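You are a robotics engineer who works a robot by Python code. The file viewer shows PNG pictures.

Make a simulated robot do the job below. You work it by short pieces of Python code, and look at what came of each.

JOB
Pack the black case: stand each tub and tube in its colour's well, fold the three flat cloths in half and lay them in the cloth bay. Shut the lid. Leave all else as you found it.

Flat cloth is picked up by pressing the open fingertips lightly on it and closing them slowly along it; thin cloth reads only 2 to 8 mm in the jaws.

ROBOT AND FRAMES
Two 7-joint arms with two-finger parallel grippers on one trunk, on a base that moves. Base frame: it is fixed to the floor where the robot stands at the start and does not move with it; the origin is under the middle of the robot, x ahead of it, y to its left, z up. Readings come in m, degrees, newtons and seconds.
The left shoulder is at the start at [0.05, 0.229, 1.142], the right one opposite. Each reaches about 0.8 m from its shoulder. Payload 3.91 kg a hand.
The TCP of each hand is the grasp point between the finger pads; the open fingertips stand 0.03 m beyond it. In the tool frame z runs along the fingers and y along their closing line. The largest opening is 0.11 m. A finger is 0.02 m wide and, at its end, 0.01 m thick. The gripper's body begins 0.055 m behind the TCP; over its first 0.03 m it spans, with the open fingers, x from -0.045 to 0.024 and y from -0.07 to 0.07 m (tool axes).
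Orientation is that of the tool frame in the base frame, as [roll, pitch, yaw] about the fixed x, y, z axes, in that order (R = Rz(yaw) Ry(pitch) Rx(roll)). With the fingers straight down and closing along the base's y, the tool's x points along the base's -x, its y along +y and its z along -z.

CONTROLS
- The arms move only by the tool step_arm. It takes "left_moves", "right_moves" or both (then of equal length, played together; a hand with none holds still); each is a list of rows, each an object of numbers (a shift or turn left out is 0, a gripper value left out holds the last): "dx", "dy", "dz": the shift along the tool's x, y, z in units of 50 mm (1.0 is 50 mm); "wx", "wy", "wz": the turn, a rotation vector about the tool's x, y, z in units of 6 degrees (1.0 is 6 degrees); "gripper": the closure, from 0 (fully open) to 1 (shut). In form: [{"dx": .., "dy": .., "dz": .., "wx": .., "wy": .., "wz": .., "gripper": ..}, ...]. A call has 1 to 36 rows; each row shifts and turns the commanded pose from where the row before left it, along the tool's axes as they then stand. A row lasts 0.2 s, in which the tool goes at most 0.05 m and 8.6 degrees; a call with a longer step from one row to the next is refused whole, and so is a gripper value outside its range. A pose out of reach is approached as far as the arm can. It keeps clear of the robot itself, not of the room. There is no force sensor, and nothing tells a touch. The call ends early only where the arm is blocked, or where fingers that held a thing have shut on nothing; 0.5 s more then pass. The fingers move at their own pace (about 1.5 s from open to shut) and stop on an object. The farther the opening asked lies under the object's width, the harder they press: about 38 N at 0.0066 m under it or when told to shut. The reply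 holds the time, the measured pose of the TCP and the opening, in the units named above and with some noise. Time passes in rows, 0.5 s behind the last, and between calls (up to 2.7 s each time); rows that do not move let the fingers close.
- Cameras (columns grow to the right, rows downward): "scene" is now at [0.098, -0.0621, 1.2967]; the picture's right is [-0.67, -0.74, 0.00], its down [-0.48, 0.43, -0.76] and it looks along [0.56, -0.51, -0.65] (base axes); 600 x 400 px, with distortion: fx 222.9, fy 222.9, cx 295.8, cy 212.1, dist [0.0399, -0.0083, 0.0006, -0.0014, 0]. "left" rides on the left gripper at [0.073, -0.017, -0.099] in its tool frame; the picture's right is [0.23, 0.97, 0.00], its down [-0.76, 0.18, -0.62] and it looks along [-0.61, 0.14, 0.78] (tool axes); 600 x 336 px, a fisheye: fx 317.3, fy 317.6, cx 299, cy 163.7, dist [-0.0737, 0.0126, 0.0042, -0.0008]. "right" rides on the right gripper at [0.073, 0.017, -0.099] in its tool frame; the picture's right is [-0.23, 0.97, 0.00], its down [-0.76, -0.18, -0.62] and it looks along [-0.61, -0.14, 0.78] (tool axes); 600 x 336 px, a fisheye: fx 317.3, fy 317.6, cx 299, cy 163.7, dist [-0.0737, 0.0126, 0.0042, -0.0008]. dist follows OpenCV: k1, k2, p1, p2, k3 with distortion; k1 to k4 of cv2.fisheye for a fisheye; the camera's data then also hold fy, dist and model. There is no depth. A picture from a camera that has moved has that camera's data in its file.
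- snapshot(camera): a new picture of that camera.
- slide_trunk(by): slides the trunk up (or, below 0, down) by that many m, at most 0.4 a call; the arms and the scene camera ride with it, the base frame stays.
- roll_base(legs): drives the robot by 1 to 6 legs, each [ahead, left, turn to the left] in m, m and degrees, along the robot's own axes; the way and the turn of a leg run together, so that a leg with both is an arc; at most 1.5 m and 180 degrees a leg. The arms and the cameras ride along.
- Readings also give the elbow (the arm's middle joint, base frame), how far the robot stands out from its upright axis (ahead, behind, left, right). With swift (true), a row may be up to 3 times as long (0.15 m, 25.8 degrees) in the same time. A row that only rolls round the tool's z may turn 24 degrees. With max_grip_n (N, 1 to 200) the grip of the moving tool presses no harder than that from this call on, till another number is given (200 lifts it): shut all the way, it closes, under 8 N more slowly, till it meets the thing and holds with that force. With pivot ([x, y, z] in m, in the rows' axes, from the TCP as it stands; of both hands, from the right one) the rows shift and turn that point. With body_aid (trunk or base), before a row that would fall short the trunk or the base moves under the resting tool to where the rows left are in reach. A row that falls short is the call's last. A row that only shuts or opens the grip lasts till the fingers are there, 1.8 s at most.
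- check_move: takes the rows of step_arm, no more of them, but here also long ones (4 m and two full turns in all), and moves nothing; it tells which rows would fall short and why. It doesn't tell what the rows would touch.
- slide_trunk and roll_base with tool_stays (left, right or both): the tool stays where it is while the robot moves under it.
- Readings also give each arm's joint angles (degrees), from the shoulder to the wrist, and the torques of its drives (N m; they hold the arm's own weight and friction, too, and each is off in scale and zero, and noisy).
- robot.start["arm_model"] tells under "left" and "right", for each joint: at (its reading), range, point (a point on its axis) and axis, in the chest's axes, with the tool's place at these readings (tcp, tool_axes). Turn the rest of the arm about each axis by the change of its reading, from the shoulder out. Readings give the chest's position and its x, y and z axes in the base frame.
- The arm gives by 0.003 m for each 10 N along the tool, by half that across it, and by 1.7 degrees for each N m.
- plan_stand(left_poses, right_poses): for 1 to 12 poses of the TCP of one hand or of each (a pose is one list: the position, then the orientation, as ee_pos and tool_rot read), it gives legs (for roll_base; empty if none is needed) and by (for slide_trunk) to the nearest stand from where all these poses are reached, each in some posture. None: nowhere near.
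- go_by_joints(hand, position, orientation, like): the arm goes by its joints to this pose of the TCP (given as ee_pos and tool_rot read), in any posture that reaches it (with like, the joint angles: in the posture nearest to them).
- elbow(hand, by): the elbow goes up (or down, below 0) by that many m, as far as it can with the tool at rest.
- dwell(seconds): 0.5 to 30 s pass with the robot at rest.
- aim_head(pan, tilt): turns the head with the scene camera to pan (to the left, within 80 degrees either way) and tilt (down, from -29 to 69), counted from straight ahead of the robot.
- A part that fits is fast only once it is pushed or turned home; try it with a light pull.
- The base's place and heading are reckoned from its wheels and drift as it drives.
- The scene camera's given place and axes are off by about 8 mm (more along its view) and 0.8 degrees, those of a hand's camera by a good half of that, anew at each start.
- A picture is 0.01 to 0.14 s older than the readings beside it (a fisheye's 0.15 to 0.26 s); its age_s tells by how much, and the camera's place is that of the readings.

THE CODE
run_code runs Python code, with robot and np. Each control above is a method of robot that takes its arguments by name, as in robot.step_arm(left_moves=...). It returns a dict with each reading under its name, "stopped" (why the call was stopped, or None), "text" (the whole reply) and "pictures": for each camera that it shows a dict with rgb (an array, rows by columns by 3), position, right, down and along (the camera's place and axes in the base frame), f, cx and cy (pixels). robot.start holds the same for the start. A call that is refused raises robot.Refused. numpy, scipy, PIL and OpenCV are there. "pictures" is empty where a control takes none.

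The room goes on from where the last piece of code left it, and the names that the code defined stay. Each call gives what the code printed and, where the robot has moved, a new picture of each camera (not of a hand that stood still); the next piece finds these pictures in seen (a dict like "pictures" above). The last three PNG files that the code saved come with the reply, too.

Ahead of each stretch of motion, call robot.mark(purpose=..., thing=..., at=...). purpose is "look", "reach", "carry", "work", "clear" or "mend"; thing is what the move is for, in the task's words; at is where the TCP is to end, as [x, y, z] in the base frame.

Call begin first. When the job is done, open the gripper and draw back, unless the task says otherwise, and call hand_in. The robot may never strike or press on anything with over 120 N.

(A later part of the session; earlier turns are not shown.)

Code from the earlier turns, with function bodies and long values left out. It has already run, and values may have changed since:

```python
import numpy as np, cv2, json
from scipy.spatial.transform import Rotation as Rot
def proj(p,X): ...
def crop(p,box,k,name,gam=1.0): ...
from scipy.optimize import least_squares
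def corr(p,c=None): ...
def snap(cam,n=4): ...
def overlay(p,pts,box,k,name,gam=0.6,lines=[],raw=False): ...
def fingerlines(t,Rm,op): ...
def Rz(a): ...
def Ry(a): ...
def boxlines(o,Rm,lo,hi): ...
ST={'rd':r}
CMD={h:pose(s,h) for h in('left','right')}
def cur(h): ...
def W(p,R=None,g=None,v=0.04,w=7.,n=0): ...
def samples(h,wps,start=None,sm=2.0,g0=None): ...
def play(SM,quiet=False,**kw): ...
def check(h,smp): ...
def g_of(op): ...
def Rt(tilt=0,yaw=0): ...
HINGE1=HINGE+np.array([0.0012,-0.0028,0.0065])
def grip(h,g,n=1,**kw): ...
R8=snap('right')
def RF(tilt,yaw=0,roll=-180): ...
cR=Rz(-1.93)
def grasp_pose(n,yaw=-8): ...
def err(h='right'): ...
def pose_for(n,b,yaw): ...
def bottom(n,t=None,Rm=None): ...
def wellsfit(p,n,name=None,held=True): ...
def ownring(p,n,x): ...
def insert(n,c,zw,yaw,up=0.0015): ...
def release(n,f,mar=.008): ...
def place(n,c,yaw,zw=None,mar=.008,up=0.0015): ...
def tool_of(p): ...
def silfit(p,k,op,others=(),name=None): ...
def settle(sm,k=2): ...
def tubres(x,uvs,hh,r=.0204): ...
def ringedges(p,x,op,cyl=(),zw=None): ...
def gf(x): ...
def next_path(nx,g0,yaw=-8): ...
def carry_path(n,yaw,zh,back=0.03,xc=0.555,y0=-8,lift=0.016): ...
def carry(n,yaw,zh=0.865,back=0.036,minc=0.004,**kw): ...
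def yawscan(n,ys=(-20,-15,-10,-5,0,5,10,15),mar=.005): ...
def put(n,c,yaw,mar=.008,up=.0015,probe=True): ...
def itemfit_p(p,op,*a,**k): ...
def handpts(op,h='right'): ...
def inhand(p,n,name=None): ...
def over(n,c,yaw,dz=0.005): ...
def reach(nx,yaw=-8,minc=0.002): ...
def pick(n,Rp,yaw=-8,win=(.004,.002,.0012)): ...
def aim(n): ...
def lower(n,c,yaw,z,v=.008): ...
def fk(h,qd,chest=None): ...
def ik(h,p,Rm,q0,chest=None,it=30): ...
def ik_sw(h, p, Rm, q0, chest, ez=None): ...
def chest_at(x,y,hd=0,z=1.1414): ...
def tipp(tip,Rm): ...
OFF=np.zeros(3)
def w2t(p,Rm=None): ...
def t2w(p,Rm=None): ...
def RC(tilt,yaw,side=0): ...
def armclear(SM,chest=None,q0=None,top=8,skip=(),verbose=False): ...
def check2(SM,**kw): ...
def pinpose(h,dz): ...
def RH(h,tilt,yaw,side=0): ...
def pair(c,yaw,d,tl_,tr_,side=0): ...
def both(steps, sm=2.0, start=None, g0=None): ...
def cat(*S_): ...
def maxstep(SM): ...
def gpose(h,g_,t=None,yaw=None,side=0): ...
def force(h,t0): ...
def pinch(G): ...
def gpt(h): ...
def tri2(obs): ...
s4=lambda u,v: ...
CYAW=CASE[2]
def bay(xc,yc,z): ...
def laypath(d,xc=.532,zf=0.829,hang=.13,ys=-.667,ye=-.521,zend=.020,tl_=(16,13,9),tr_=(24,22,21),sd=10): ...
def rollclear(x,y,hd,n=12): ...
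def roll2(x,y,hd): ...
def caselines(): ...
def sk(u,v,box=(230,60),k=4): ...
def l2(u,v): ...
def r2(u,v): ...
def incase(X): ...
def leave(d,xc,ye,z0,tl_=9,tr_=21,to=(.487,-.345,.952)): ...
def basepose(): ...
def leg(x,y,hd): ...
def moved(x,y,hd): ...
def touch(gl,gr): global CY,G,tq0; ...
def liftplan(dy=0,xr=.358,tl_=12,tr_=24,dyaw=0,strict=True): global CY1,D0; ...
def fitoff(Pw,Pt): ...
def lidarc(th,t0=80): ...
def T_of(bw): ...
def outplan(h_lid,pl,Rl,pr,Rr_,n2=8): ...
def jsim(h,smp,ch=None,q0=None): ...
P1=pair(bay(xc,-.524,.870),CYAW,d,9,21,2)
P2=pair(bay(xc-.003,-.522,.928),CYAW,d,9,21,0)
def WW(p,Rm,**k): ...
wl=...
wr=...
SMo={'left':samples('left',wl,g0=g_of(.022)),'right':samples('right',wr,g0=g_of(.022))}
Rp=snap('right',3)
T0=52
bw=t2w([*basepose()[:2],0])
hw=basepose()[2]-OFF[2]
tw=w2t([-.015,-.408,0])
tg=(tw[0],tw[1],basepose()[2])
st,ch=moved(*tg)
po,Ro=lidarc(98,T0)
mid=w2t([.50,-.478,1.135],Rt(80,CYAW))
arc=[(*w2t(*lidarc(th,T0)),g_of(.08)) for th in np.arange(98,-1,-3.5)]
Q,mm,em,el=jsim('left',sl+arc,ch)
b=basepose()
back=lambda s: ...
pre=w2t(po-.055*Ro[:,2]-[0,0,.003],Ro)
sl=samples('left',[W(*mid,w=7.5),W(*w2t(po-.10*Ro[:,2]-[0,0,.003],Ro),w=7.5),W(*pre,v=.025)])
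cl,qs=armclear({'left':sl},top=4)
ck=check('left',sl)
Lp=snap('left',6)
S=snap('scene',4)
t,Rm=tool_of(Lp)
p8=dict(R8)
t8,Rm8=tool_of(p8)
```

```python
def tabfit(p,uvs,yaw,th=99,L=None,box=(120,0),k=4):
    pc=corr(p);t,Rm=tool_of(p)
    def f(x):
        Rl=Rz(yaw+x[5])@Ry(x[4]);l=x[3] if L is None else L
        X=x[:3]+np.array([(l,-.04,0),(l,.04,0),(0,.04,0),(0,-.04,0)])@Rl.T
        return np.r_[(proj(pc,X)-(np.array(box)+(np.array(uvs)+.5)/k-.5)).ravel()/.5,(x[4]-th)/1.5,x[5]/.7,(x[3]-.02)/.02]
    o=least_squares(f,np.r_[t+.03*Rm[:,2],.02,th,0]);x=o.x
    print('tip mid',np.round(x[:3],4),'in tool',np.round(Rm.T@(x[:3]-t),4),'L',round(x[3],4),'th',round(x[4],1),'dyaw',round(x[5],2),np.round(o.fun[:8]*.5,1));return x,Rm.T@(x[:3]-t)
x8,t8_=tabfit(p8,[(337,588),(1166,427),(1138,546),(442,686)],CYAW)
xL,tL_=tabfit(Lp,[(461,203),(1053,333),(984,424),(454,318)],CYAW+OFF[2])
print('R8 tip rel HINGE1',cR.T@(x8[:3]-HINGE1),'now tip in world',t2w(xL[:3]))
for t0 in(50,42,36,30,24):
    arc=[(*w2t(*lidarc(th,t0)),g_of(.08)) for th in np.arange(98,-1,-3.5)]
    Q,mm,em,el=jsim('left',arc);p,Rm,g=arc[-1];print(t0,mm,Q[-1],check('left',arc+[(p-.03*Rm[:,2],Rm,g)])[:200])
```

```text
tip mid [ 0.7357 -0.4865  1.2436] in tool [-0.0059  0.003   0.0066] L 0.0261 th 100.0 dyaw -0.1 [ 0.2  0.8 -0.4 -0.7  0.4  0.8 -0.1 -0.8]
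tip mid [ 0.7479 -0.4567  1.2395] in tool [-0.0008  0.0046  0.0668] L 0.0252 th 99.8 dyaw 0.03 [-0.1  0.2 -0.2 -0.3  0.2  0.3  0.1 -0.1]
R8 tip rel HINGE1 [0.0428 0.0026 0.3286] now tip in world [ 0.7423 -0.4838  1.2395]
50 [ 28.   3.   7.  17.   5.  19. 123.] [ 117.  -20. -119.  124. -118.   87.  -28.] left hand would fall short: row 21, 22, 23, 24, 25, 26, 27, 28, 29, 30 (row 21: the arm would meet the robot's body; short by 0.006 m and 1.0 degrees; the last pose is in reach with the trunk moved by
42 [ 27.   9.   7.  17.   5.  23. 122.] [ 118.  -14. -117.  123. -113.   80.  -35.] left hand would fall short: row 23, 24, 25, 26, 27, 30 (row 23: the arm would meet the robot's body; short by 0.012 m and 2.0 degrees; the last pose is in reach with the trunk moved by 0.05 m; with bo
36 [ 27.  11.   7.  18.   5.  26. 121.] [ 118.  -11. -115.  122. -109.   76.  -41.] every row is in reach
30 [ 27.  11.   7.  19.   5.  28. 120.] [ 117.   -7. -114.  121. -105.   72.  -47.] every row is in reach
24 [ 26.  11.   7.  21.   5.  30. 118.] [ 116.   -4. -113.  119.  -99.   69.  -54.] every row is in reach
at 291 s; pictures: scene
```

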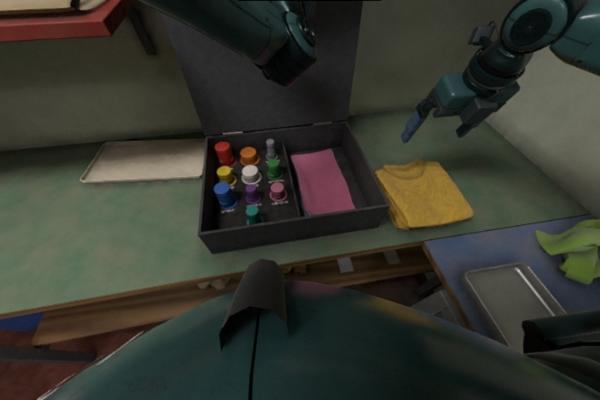

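```python
LY=CYAW+OFF[2];RL=Rz(LY)
H2=xL[:3]-RL@Ry(100)@[-.3314,0,-.005];print(H2,t2w(H2))
def lidp(th,rp=.324,pt=(0,0,.012),H=None):
    H=H2 if H is None else H
    tilt=np.interp(th,[0,44,85],[30,71,109]);Rm=Rt(tilt,LY);return H+RL@Ry(th)@[-rp,0,0]-Rm@np.array(pt),Rm
EL=err('left');ER=cur('left')[1]@CMD['left'][1].T;print(EL,np.degrees(Rot.from_matrix(ER).as_rotvec()))
def cmdp(p,Rm): return p-EL,ER.T@Rm
pg,Rg=lidp(100);print(pg,cur('left')[0])
sm=samples('left',[W(*cmdp(pg-.03*Rg[:,2],Rg),v=.02),W(*cmdp(pg,Rg),v=.014)],sm=1.5)
arc=[(*cmdp(*lidp(th)),g_of(.08)) for th in np.arange(100,-.1,-4)]
print(armclear({'left':sm},top=3,skip=('lid',))[0]);print(armclear({'left':arc},top=3,skip=('lid',))[0]);ck=check('left',sm+arc);print(ck);assert ck.startswith('every')
play({'left':sm},quiet=True)
grip('left',1.0,max_grip_n=10)
Lp=snap('left',6);t,Rm=tool_of(Lp)
def tablines(th,H=None):
    H=H2 if H is None else H
    return boxlines(H,RL@Ry(th),(-.3314,-.04,-.005),(-.306,.04,.005))+boxlines(H,RL@Ry(th),(-.2967,-.19,-.003),(0,.19,.003))
overlay(Lp,[],(120,0,480,240),4,'a.png',.55,tablines(100))
```

```text
[ 0.6953 -0.4572  0.9122] [ 0.6897 -0.482   0.9122]
[-0.0004  0.001   0.0022] [-0.0274 -0.5003  0.2123]
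[ 0.7402 -0.4568  1.2274] [ 0.6839 -0.4618  1.2168]
[('wood shelf', (0.0176, 'l motor', 5)), ('back', (0.0668, 'l tip', 5)), ('wall R', (0.0828, 'r tip', 5))]
[('wall F', (0.0115, 'l tip', 25)), ('wood shelf', (0.0128, 'l motor', 2)), ('divider', (0.0368, 'l tip', 25))]
every row is in reach
left [ 0.7401 -0.4569  1.2273] [0.2, 71.0, 0.5] op 0.0798 q [121.0, -9.8, -138.4, 66.7, -161.8, 66.3, -48.8] elb [0.3729, -0.2531, 1.283] | err mm [-0.6  0.9  2.1] 0.5
t 295.0 chest [0.051, -0.4074, 1.1391] stopped None
at 295 s; pictures: scene, left, a.png
```

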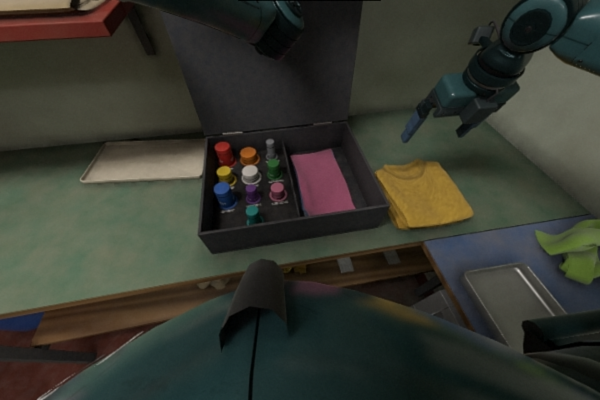

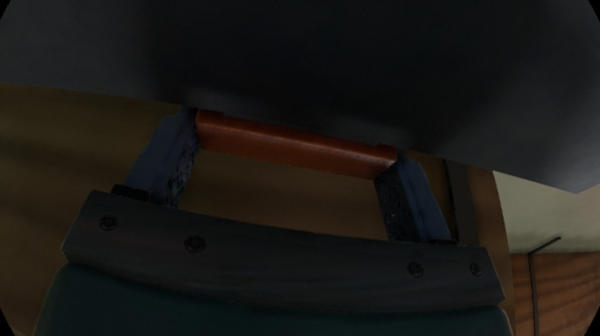

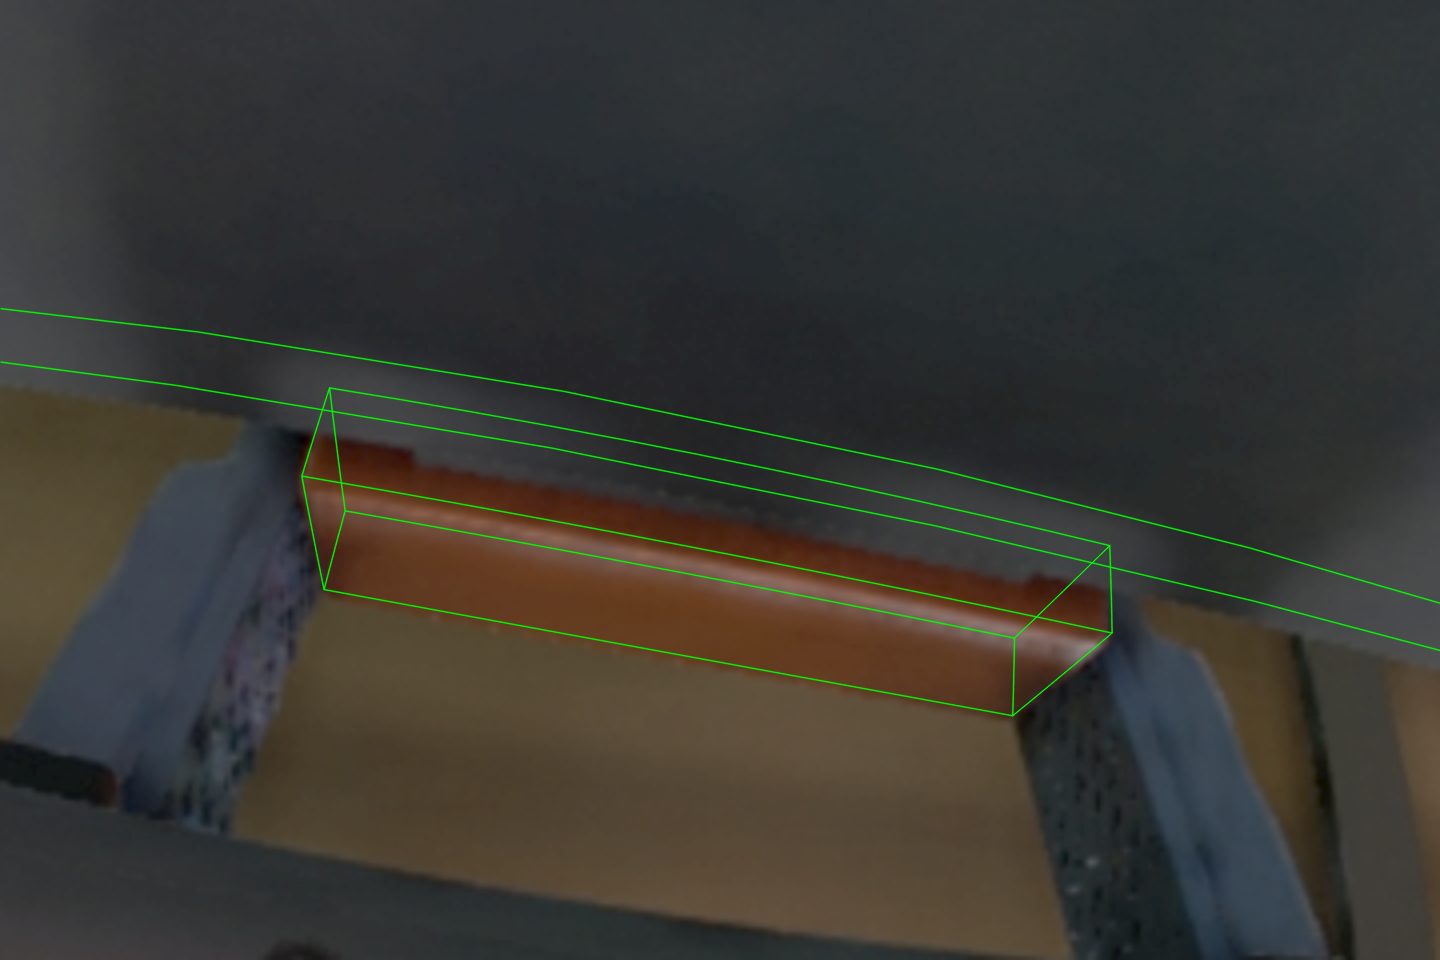

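```python
def arcsm(th0,th1,dth=3.6,fn=None):
    fn=fn or lidp
    n=int(np.ceil(abs(th1-th0)/dth))+2;s=np.arange(1,n+1)/n;e=2/n*0.9
    v=np.minimum(1,np.minimum((np.arange(n)+.5)/2,(n-np.arange(n)-.5)/2));u=np.cumsum(v)/v.sum()
    return [(*cmdp(*fn(th0+(th1-th0)*x)),1.0) for x in u]
robot.mark(purpose="work",thing="the lid (shut it)",at=lidp(0)[0].tolist())
sm=arcsm(100,60);print(maxstep({'left':sm}),check('left',sm))
tq=np.array(ST['rd']['left_joint torques'])
play({'left':settle(sm,1)})
Lp=snap('left',6);S=snap('scene',4);t,Rm=tool_of(Lp);print(t-lidp(60)[0])
overlay(Lp,[],(120,0,480,240),4,'a.png',.55,tablines(60));overlay(S,[],(150,0,420,290),4,'c.png',.55,caselines()[:12]+tablines(60))
```

```text
{'left': (np.float64(0.0189), np.float64(3.09))} every row is in reach
left [ 0.5232 -0.4589  1.1913] [177.8, 85.6, 178.4] op 0.0801 q [140.3, -1.2, -116.8, 113.9, -131.2, 86.7, -54.2] elb [0.312, -0.2099, 1.371] | err mm [ 1.4  1.1 -0.2] 0.38
t 298.2 chest [0.0522, -0.4074, 1.1392] stopped None
[ 0.003  -0.0001 -0.003 ]
at 298 s; pictures: scene, left, a.png, c.png
```

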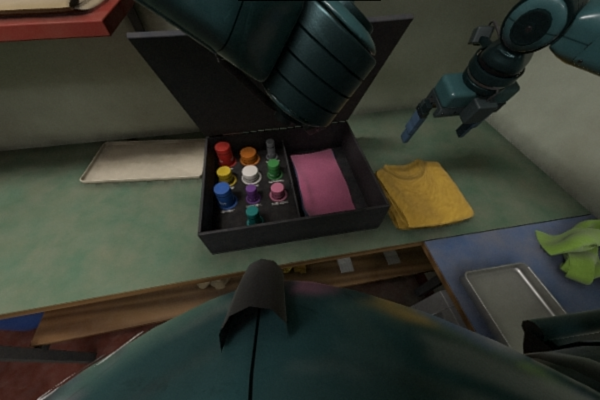

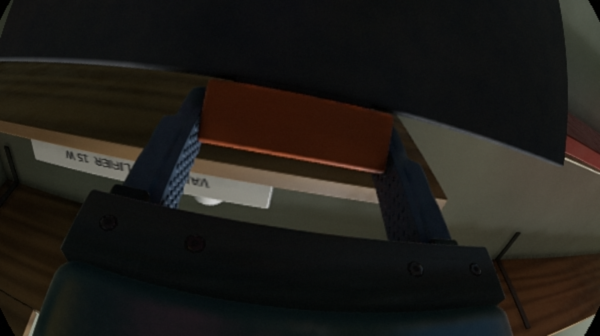

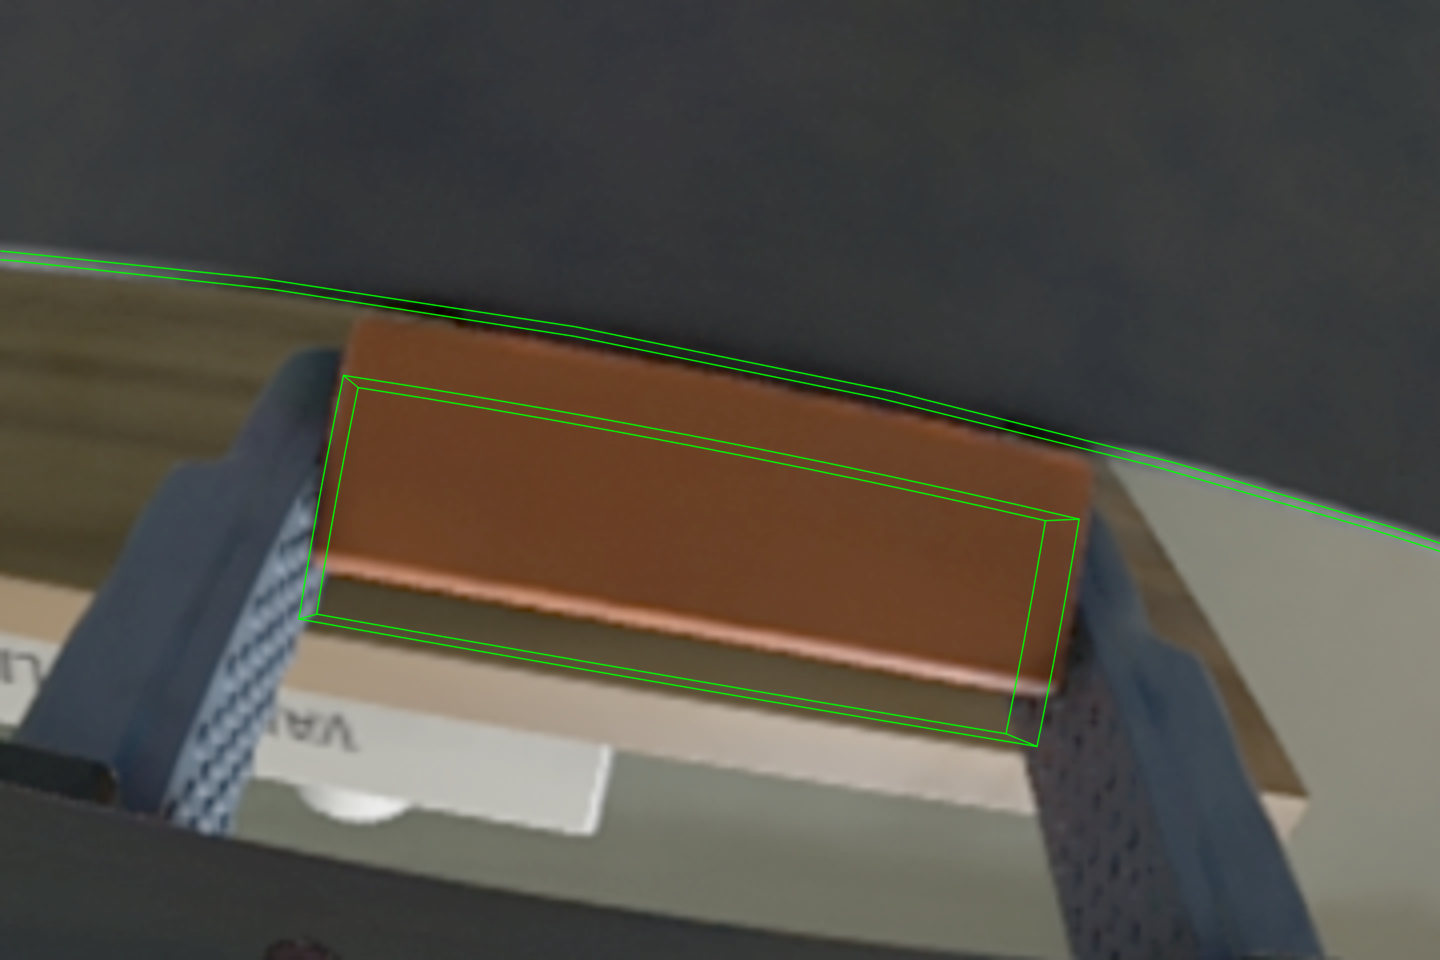

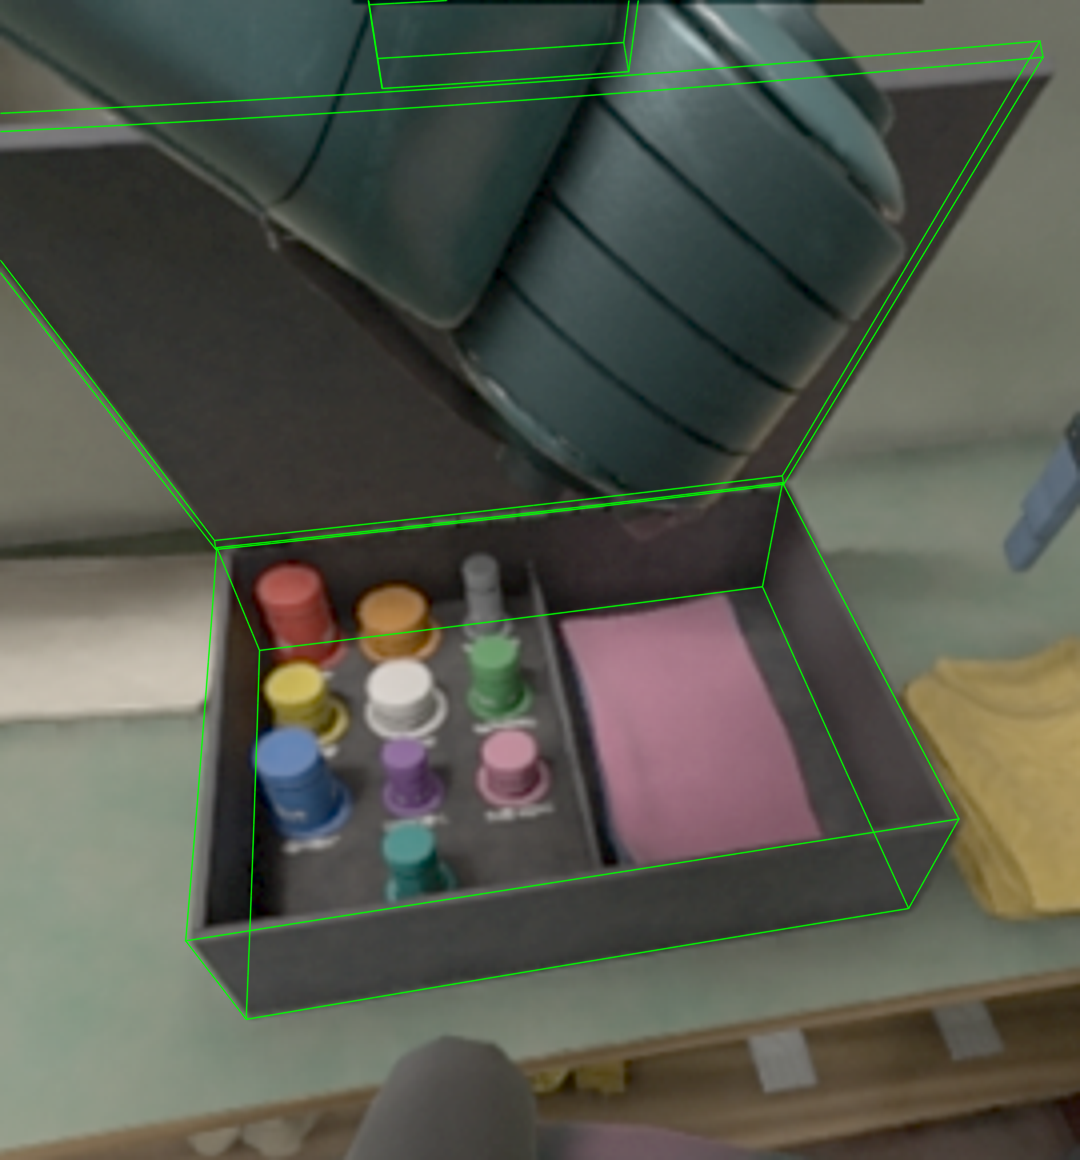

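```python
x6,t6=tabfit(Lp,[(353,318),(1097,463),(1056,692),(317,562)],LY,th=59.5)
v=RL.T@(x6[:3]-H2);print('tip r',np.hypot(v[0],v[2]),'angle',np.degrees(np.arctan2(v[2],-v[0])))
t,Rm=tool_of(Lp);Rl=RL@Ry(x6[4])
for s in(0,.006,.0128,.025): print(s,np.round(Rm.T@(x6[:3]+Rl@[s,0,.005]-t),4))
print('at grasp:')
pg,Rg=lidp(100)
for s in(0,.006,.0128,.025): print(s,np.round(Rg.T@(xL[:3]+RL@Ry(100)@[s,0,.005]-pg),4))
print(ST['rd']['left_joint torques'],err('left'),cur('left')[0]-lidp(60)[0])
```

```text
tip mid [ 0.5275 -0.4582  1.1909] in tool [-0.0004  0.0009  0.0031] L 0.0253 th 61.4 dyaw -0.63 [ 1.2 -0.  -0.   0.3  0.  -0.3 -1.2  0.1]
tip r 0.3252844087782883 angle 58.94325649178544
0 [-0.0032  0.0009  0.0073]
0.006 [0.0019 0.0009 0.0106]
0.0128 [0.0076 0.0009 0.0143]
0.025 [0.0178 0.0009 0.021 ]
at grasp:
0 [-0.0065 -0.      0.0156]
0.006 [-0.0012 -0.      0.0127]
0.0128 [ 0.0047 -0.      0.0094]
0.025 [ 0.0154 -0.      0.0035]
[10.32, 5.07, 4.26, -4.83, -2.09, 1.13, -0.09] [ 0.0014  0.0011 -0.0002] [ 0.0018  0.0001 -0.0024]
at 298 s; pictures: none, as the robot has not moved
```

```python
cp=RL.T@(CMD['left'][0]+EL+Rm@[.0036,0,.0117]-H2);r0=np.hypot(cp[0],cp[2]);a0=np.degrees(np.arctan2(cp[2],-cp[0]));print(r0,a0)
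def lidp3(th):
    tilt=np.interp(th,[0,44,a0],[30,71,np.interp(60,[44,85],[71,109])]);Rm=Rt(tilt,LY)
    rp=np.interp(th,[a0-12,a0],[.3173,r0]);pt=[np.interp(th,[30,a0],[.002,.0036]),0,np.interp(th,[30,a0],[.0165,.0117])]
    return H2+RL@Ry(th)@[-rp,0,0]-Rm@np.array(pt),Rm
print(cmdp(*lidp3(a0))[0]-CMD['left'][0])
sm=arcsm(a0,20,fn=lidp3);full=sm+arcsm(20,0,fn=lidp3);ck=check('left',full);print(maxstep({'left':sm}),ck);assert ck.startswith('every')
play({'left':settle(sm,1)})
Lp=snap('left',6);S=snap('scene',4);t,Rm=tool_of(Lp);print(t-lidp3(20)[0])
def tablines(th,H=None):
    H=H2 if H is None else H
    return boxlines(H,RL@Ry(th),(-.3253,-.04,-.005),(-.300,.04,.005))+boxlines(H,RL@Ry(th),(-.2967,-.19,-.003),(0,.19,.003))
overlay(Lp,[],(120,0,480,240),4,'a.png',.55,tablines(20)+fingerlines(t,Rm,.08));overlay(S,[],(150,0,420,290),4,'c.png',.55,caselines()[:12])
```

```text
0.3211650037577191 59.58755518150009
[-0. -0. -0.]
{'left': (np.float64(0.0199), np.float64(3.42))} every row is in reach
left [ 0.3891 -0.4601  1.0316] [179.8, 48.9, -179.7] op 0.0798 q [127.9, -5.4, -105.9, 125.7, -106.5, 85.9, -45.3] elb [0.3521, -0.2349, 1.323] | err mm [2.6 1.3 0.7] 0.77
t 301.2 chest [0.0518, -0.4072, 1.1393] stopped None
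[ 0.0034  0.0001 -0.0021]
at 301 s; pictures: scene, left, a.png, c.png
```

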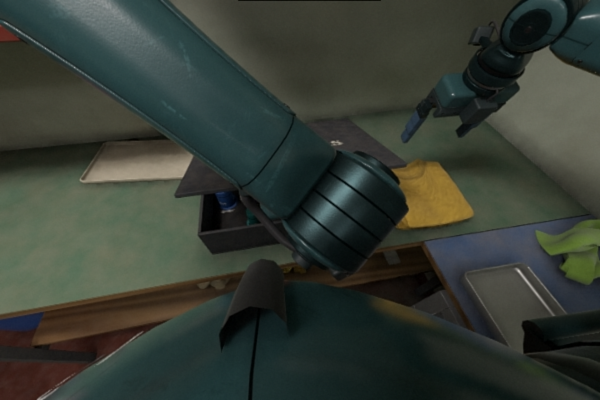

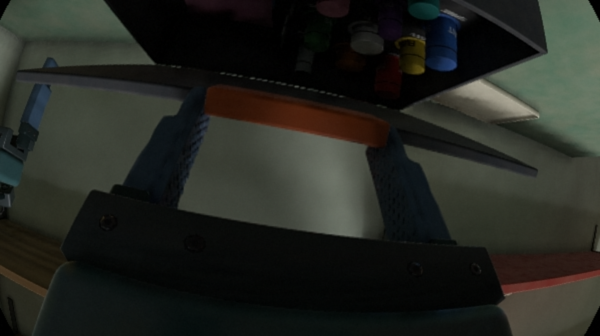

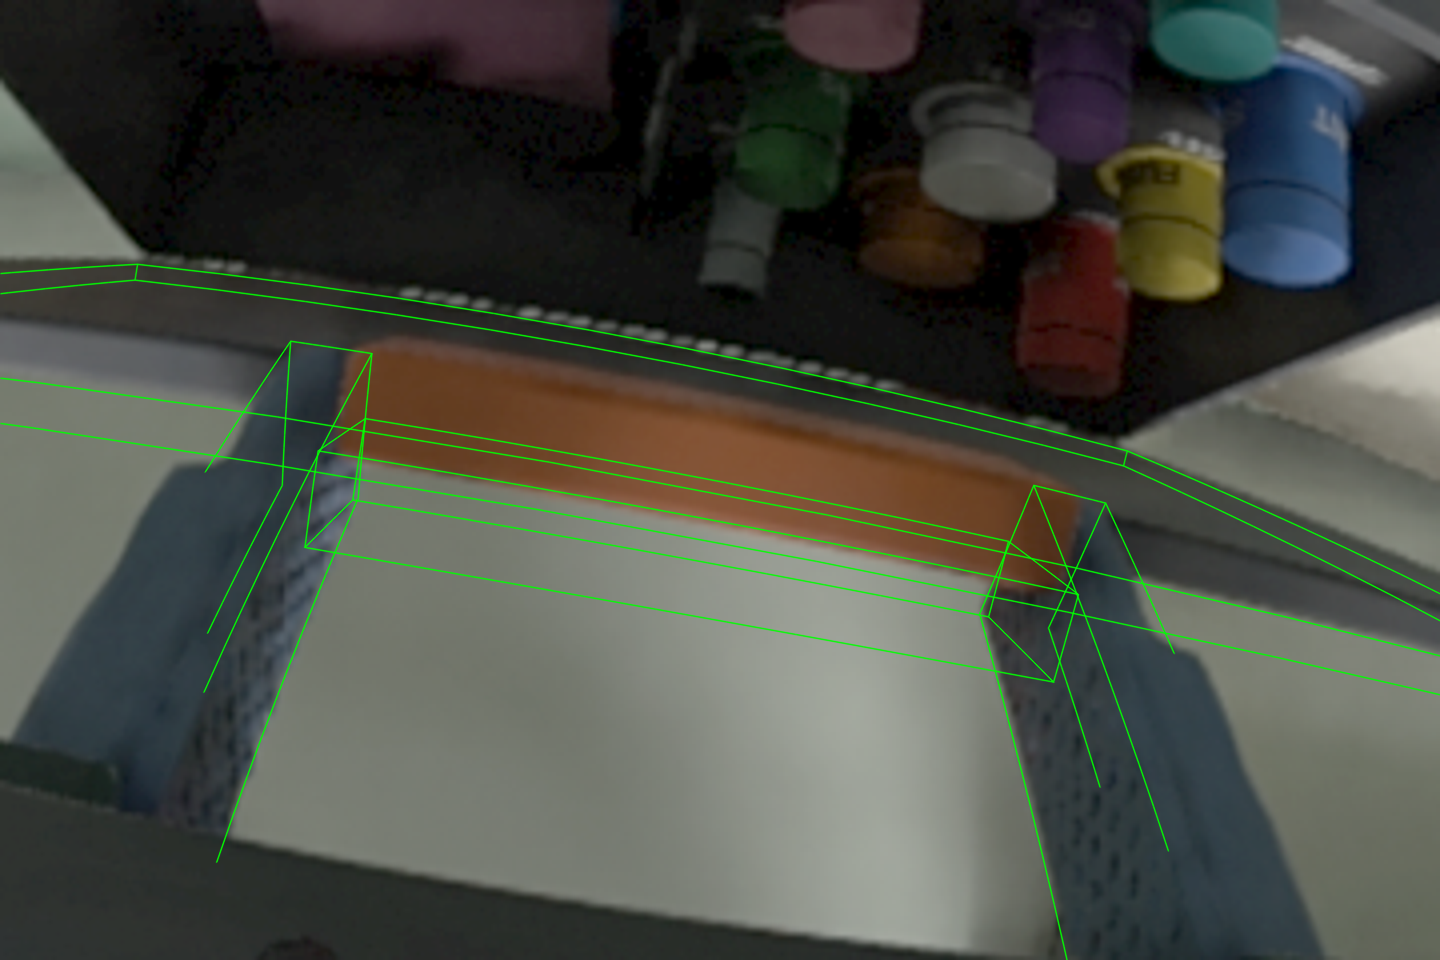

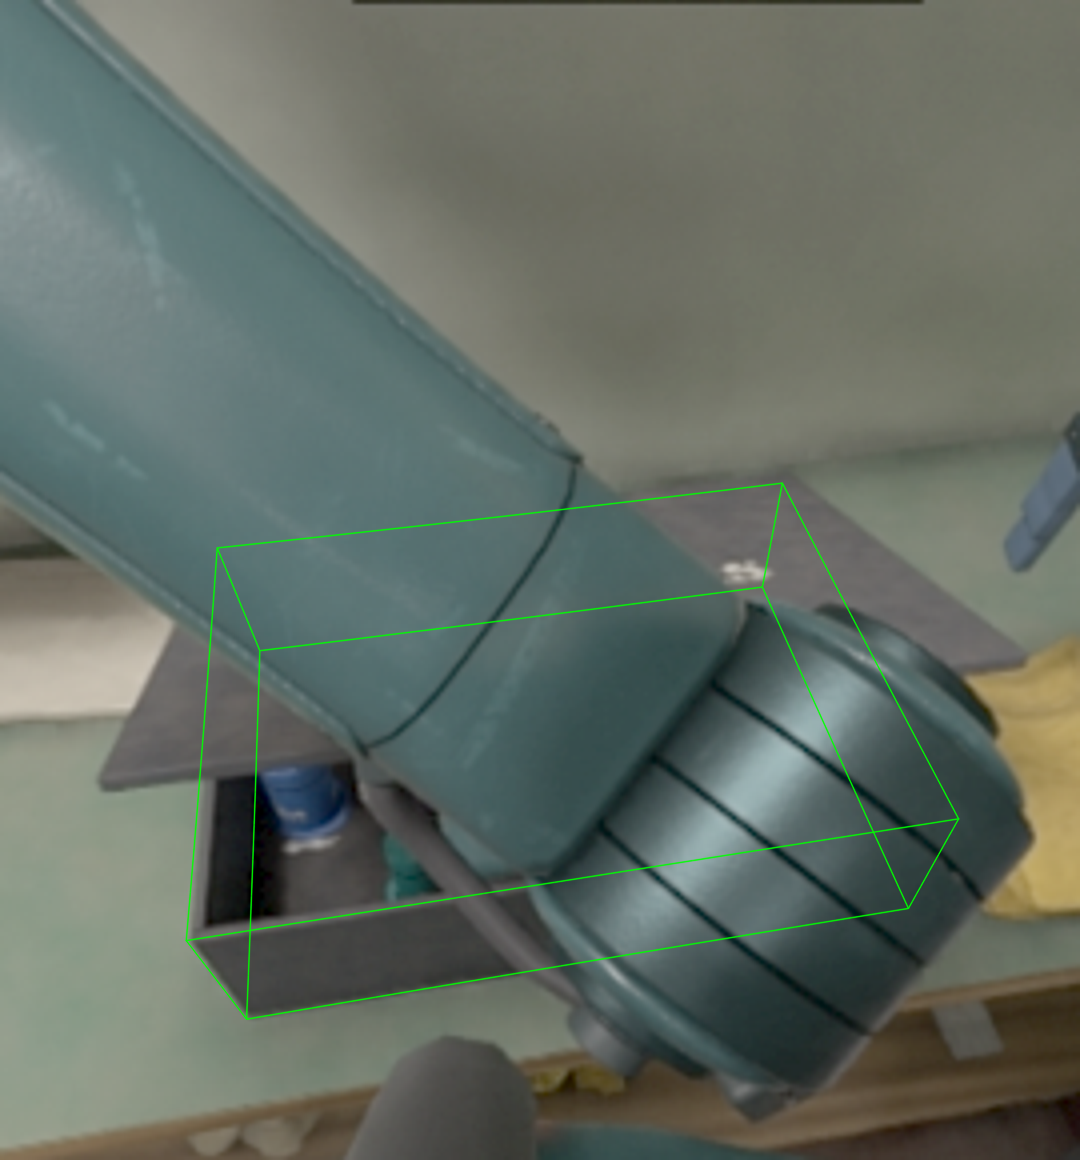

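```python
Lc=corr(Lp);t,Rm=tool_of(Lp)
def pairpt(a,b):
    def f(x):
        X=t+np.array([[x[0],x[2]-.04,x[1]],[x[0],x[2]+.04,x[1]]])@Rm.T
        return (proj(Lc,X)-(np.array([120,0])+(np.array([a,b])+.5)/4-.5)).ravel()
    o=least_squares(f,[0,.02,0]);X=t+Rm@[o.x[0],o.x[2],o.x[1]];v=RL.T@(X-H2);print('tool x,z,y',np.round(o.x,4),np.round(o.fun,1),'r',round(np.hypot(v[0],v[2]),4),'ang',round(np.degrees(np.arctan2(v[2],-v[0])),2));return X
Xl=pairpt((343,352),(1083,497));Xu=pairpt((331,455),(1064,598))
crop(Lp,(180,60,240,140),12,'a.png',.5);crop(Lp,(360,90,420,170),12,'b.png',.5)
Xm=(Xl+Xu)/2;Rl=RL@Ry(19)
for s in(0,.004,.008,.0128,.025): print(s,np.round(Rm.T@(Xm+Rl@[s,0,0]-t),4))
```

```text
tool x,z,y [ 0.0173  0.0153 -0.0002] [ 0.1 -0.4 -0.1  0.4] r 0.3203 ang 17.39
tool x,z,y [0.0073 0.0107 0.0004] [-0.1  0.4  0.1 -0.4] r 0.3207 ang 19.35
0 [0.0123 0.0001 0.013 ]
0.004 [0.0108 0.0001 0.0167]
0.008 [0.0093 0.0001 0.0204]
0.0128 [0.0075 0.0002 0.0248]
0.025 [0.0029 0.0002 0.0361]
at 301 s; pictures: a.png, b.png
```

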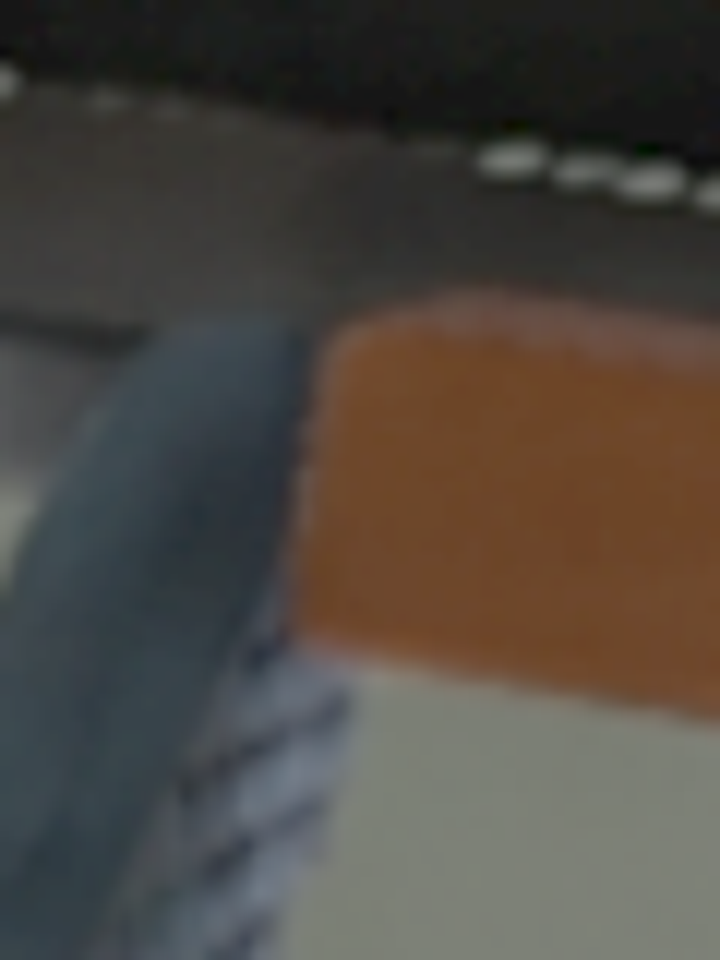

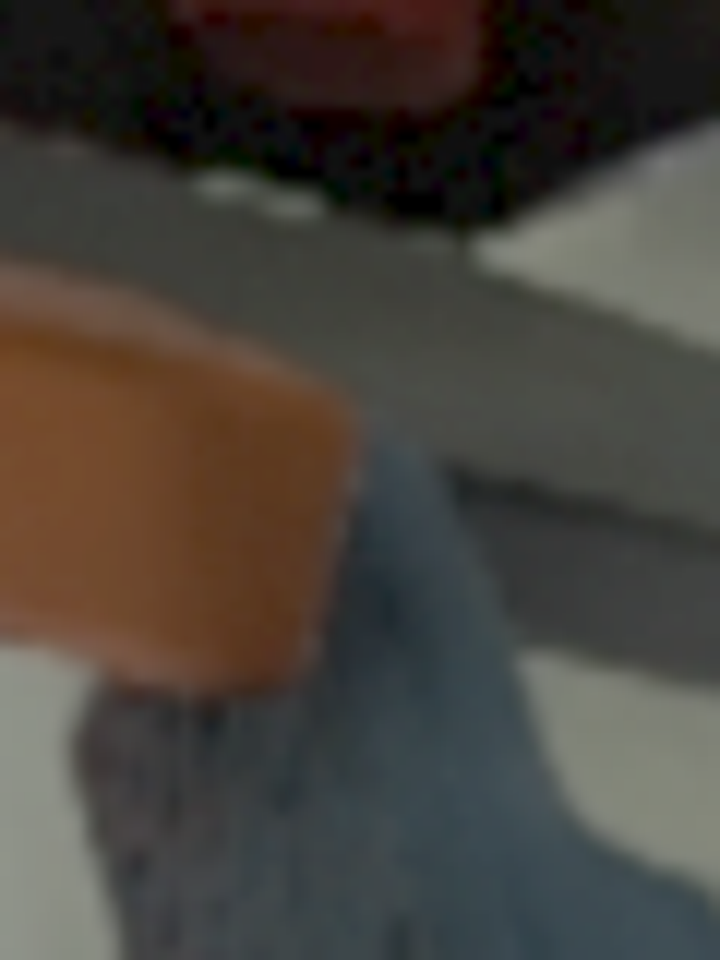

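```python
PT=np.array([.0055,0,.022]);tm,Rmm=cur('left');tm=t
cp=RL.T@(tm+Rm@PT-H2);r1=np.hypot(cp[0],cp[2]);a1=np.degrees(np.arctan2(cp[2],-cp[0]))
cc=RL.T@(CMD['left'][0]+EL+ER@CMD['left'][1]@PT-H2);r0=np.hypot(cc[0],cc[2]);a0=np.degrees(np.arctan2(cc[2],-cc[0]));print(r1,a1,r0,a0)
tl0=np.interp(20,[0,44],[30,71])
def mk(t0):
    def f(th):
        Rm=Rt(np.interp(th,[0,a0],[t0,tl0]),LY);rp=np.interp(th,[a0-5,a0],[r1+.0008,r0]);return H2+RL@Ry(th)@[-rp,0,0]-Rm@PT,Rm
    return f
for t0 in(44,41,38,35,32):
    sm=arcsm(a0,0,dth=2.6,fn=mk(t0));p,R_,g=sm[-1];print(t0,np.round(p,4),check('left',sm+[(p+[-.004,0,.03],R_,g)])[:150])
```

```text
0.30949926873108063 18.886158550965224 0.3134971028109553 19.03805722389439
44 [ 0.3741 -0.4615  0.9297] every row is in reach
41 [ 0.3752 -0.4615  0.9302] every row is in reach
38 [ 0.3762 -0.4615  0.9307] every row is in reach
35 [ 0.3773 -0.4615  0.9312] every row is in reach
32 [ 0.3785 -0.4615  0.9316] every row is in reach
at 301 s; pictures: scene
```

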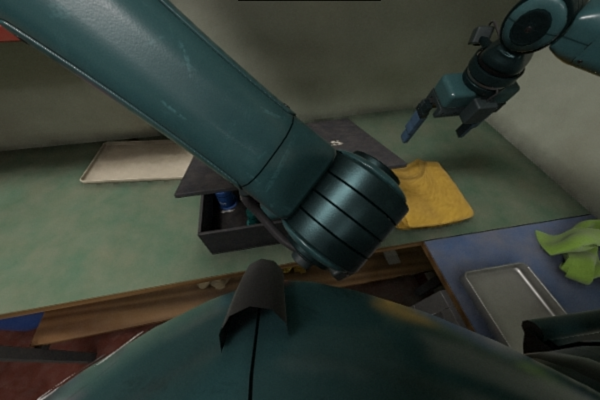

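```python
fn4=mk(41);sm=arcsm(a0,0.2,dth=2.4,fn=fn4);print(maxstep({'left':sm}))
play({'left':settle(sm,1)},max_grip_n=16)
Lp=snap('left',6);S=snap('scene',4);t,Rm=tool_of(Lp);print(t-fn4(.2)[0],ST['rd']['left_joint torques'])
overlay(Lp,[],(0,0,600,240),3,'a.png',.5,[]);overlay(S,[],(150,60,420,290),4,'c.png',.55,caselines()[:12]);overlay(Lp,[],(120,0,480,240),4,'b.png',.5,fingerlines(t,Rm,.08))
```

```text
{'left': (np.float64(0.0126), np.float64(0.94))}
left [ 0.3757 -0.4601  0.9373] [179.8, 41.9, -179.6] op 0.0798 q [116.9, -11.3, -115.9, 124.1, -114.0, 81.3, -37.7] elb [0.3768, -0.266, 1.267] | err mm [0.5 1.4 6. ] 1.34
t 303.7 chest [0.0505, -0.4067, 1.1392] stopped None
[0.0013 0.0003 0.0033] [4.44, 2.01, 2.08, 0.23, 0.37, -0.82, 0.15]
at 304 s; pictures: scene, left, a.png, c.png, b.png
```

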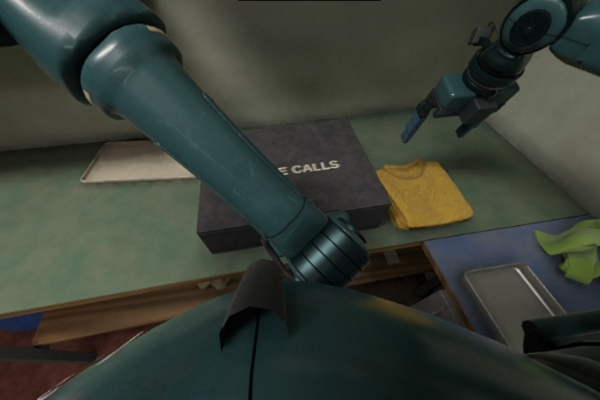

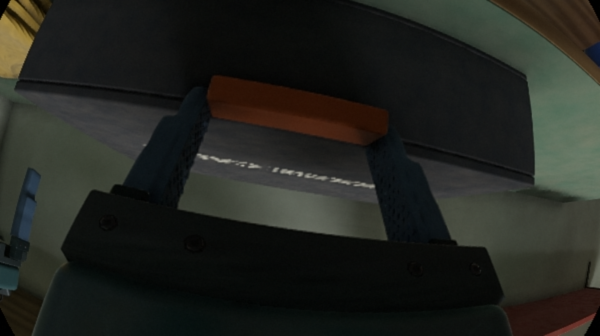

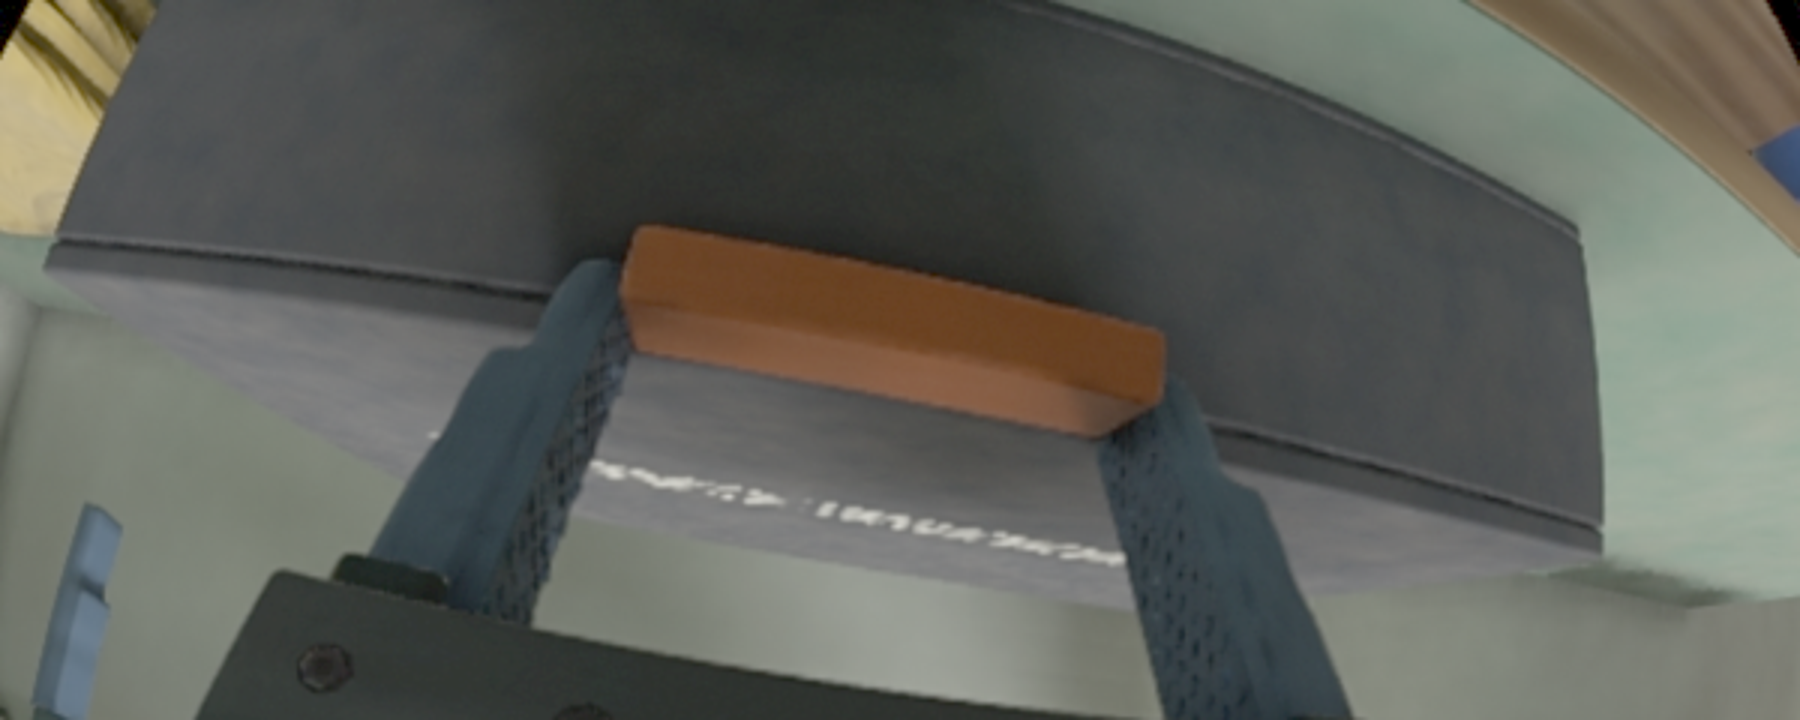

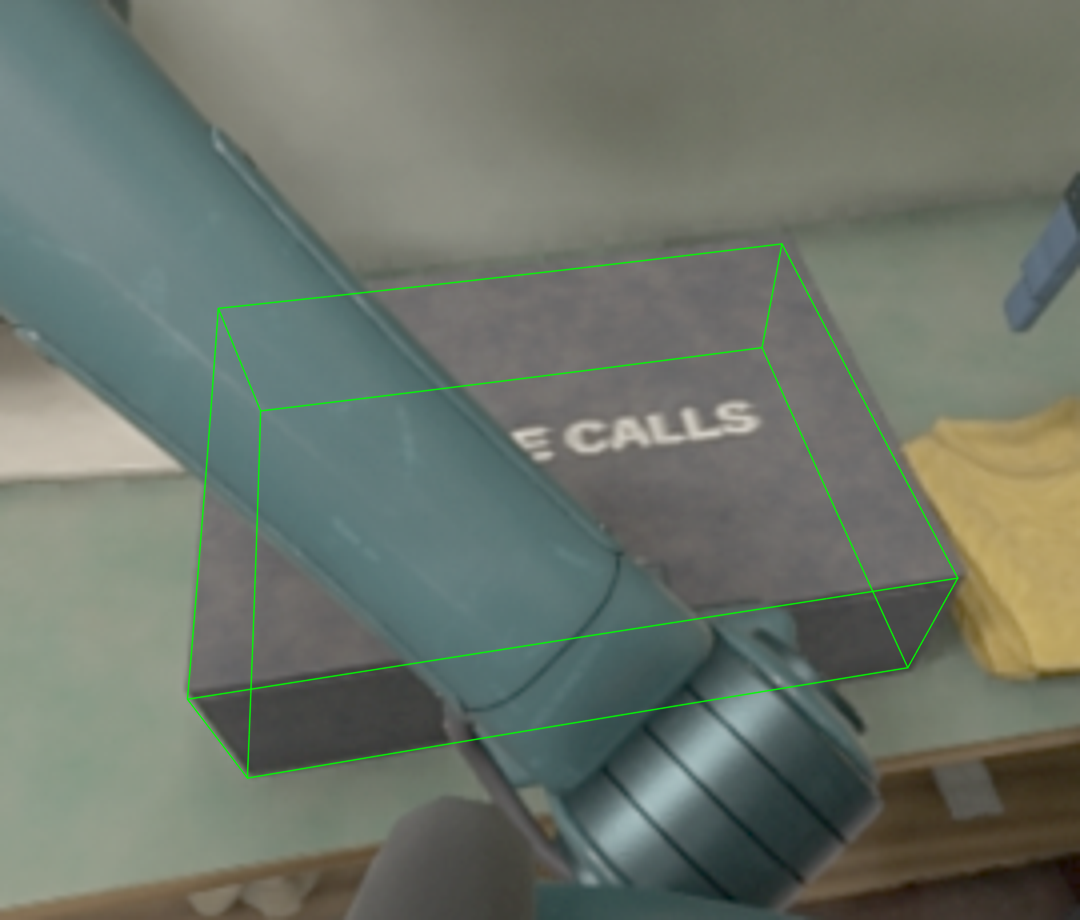

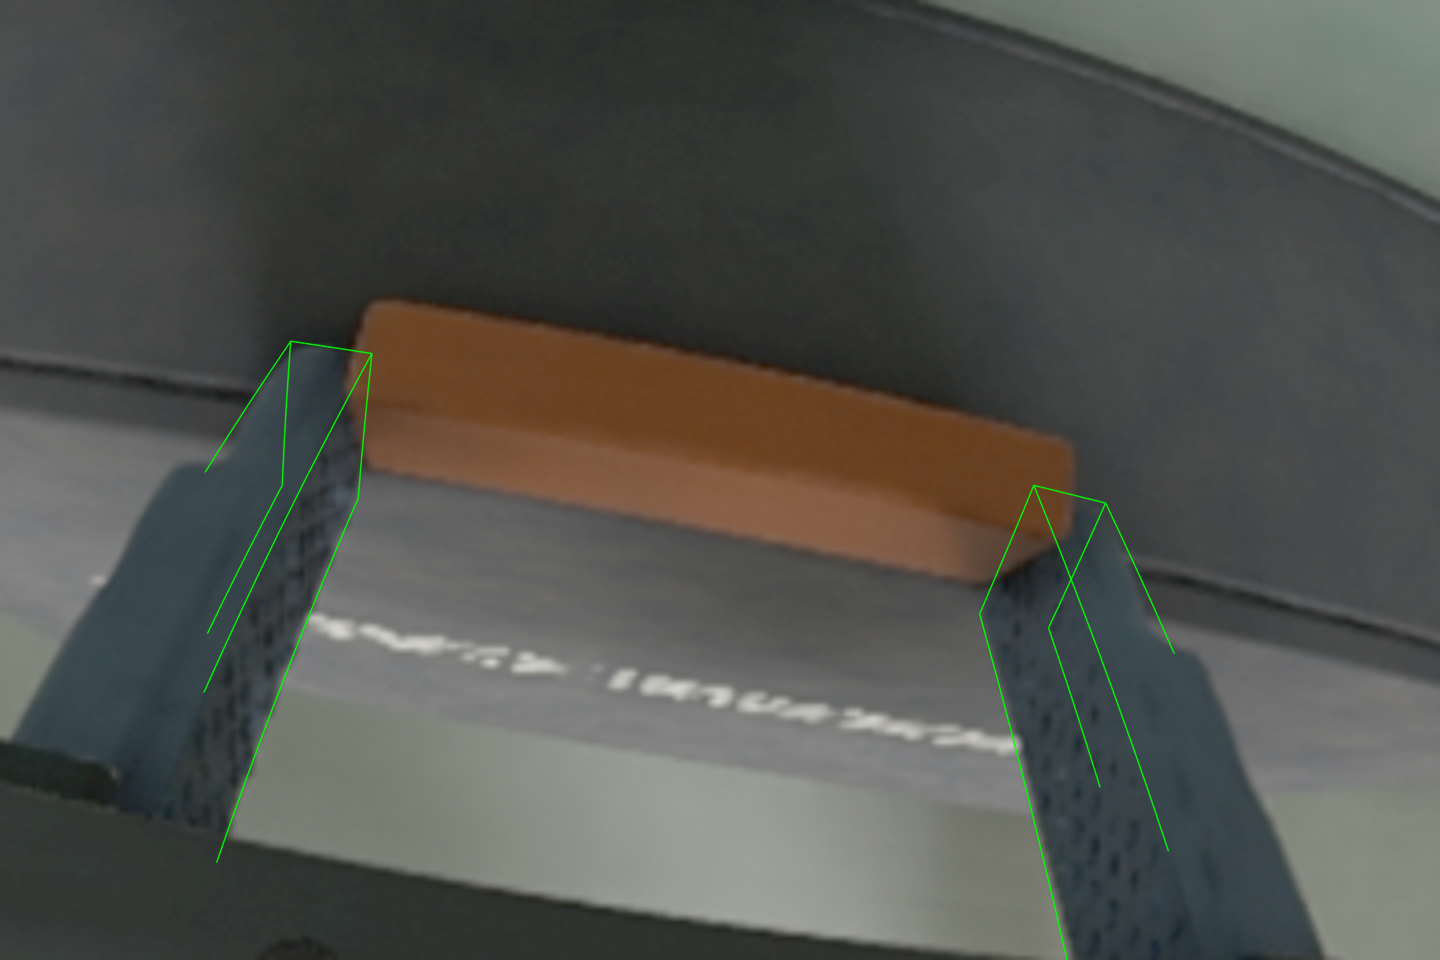

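```python
p,Rm=CMD['left'];p1=p+[-.001,0,.004]
sm0=[(p1,Rm,g_of(.095)),(p1,Rm,g_of(.11))]
sm=samples('left',[W(p1+[-.004,0,.04],Rt(36,LY),v=.02),W([.38,-.37,1.03],Rt(20,LY),v=.04),W([.385,-.14,1.04],Rt(5,LY),v=.045)],start=(p1,Rm),g0=0.0)
ck=check('left',sm0+sm);print(ck,maxstep({'left':sm0+sm}),armclear({'left':sm},top=4,skip=('lid',))[0]);assert ck.startswith('every')
robot.mark(purpose="clear",thing="the lid",at=sm[-1][0].tolist())
play({'left':sm0+sm},max_grip_n=200)
S=snap('scene',8);Rp=snap('right',3);Lp=snap('left',3)
overlay(S,[],(150,60,500,290),4,'a.png',.55,[]);crop(Rp,(0,0,300,336),3,'b.png',.5);crop(Lp,(0,0,600,336),2,'c.png',.55)
```

```text
every row is in reach {'left': (np.float64(0.0443), np.float64(5.8))} [('wall F', (0.0102, 'l tip', 0)), ('teal', (0.0473, 'l tip', 0)), ('divider', (0.056, 'l tip', 0)), ('foam', (0.062, 'l tip', 0))]
left [ 0.3846 -0.1388  1.04  ] [180.0, 5.6, -179.4] op 0.1098 q [125.3, 74.5, -107.6, 133.9, -76.9, 92.9, -119.3] elb [0.203, 0.111, 1.194] | err mm [-0.4  1.2  0. ] 0.6
t 307.4 chest [0.0512, -0.4072, 1.14] stopped None
at 307 s; pictures: scene, left, a.png, b.png, c.png
```

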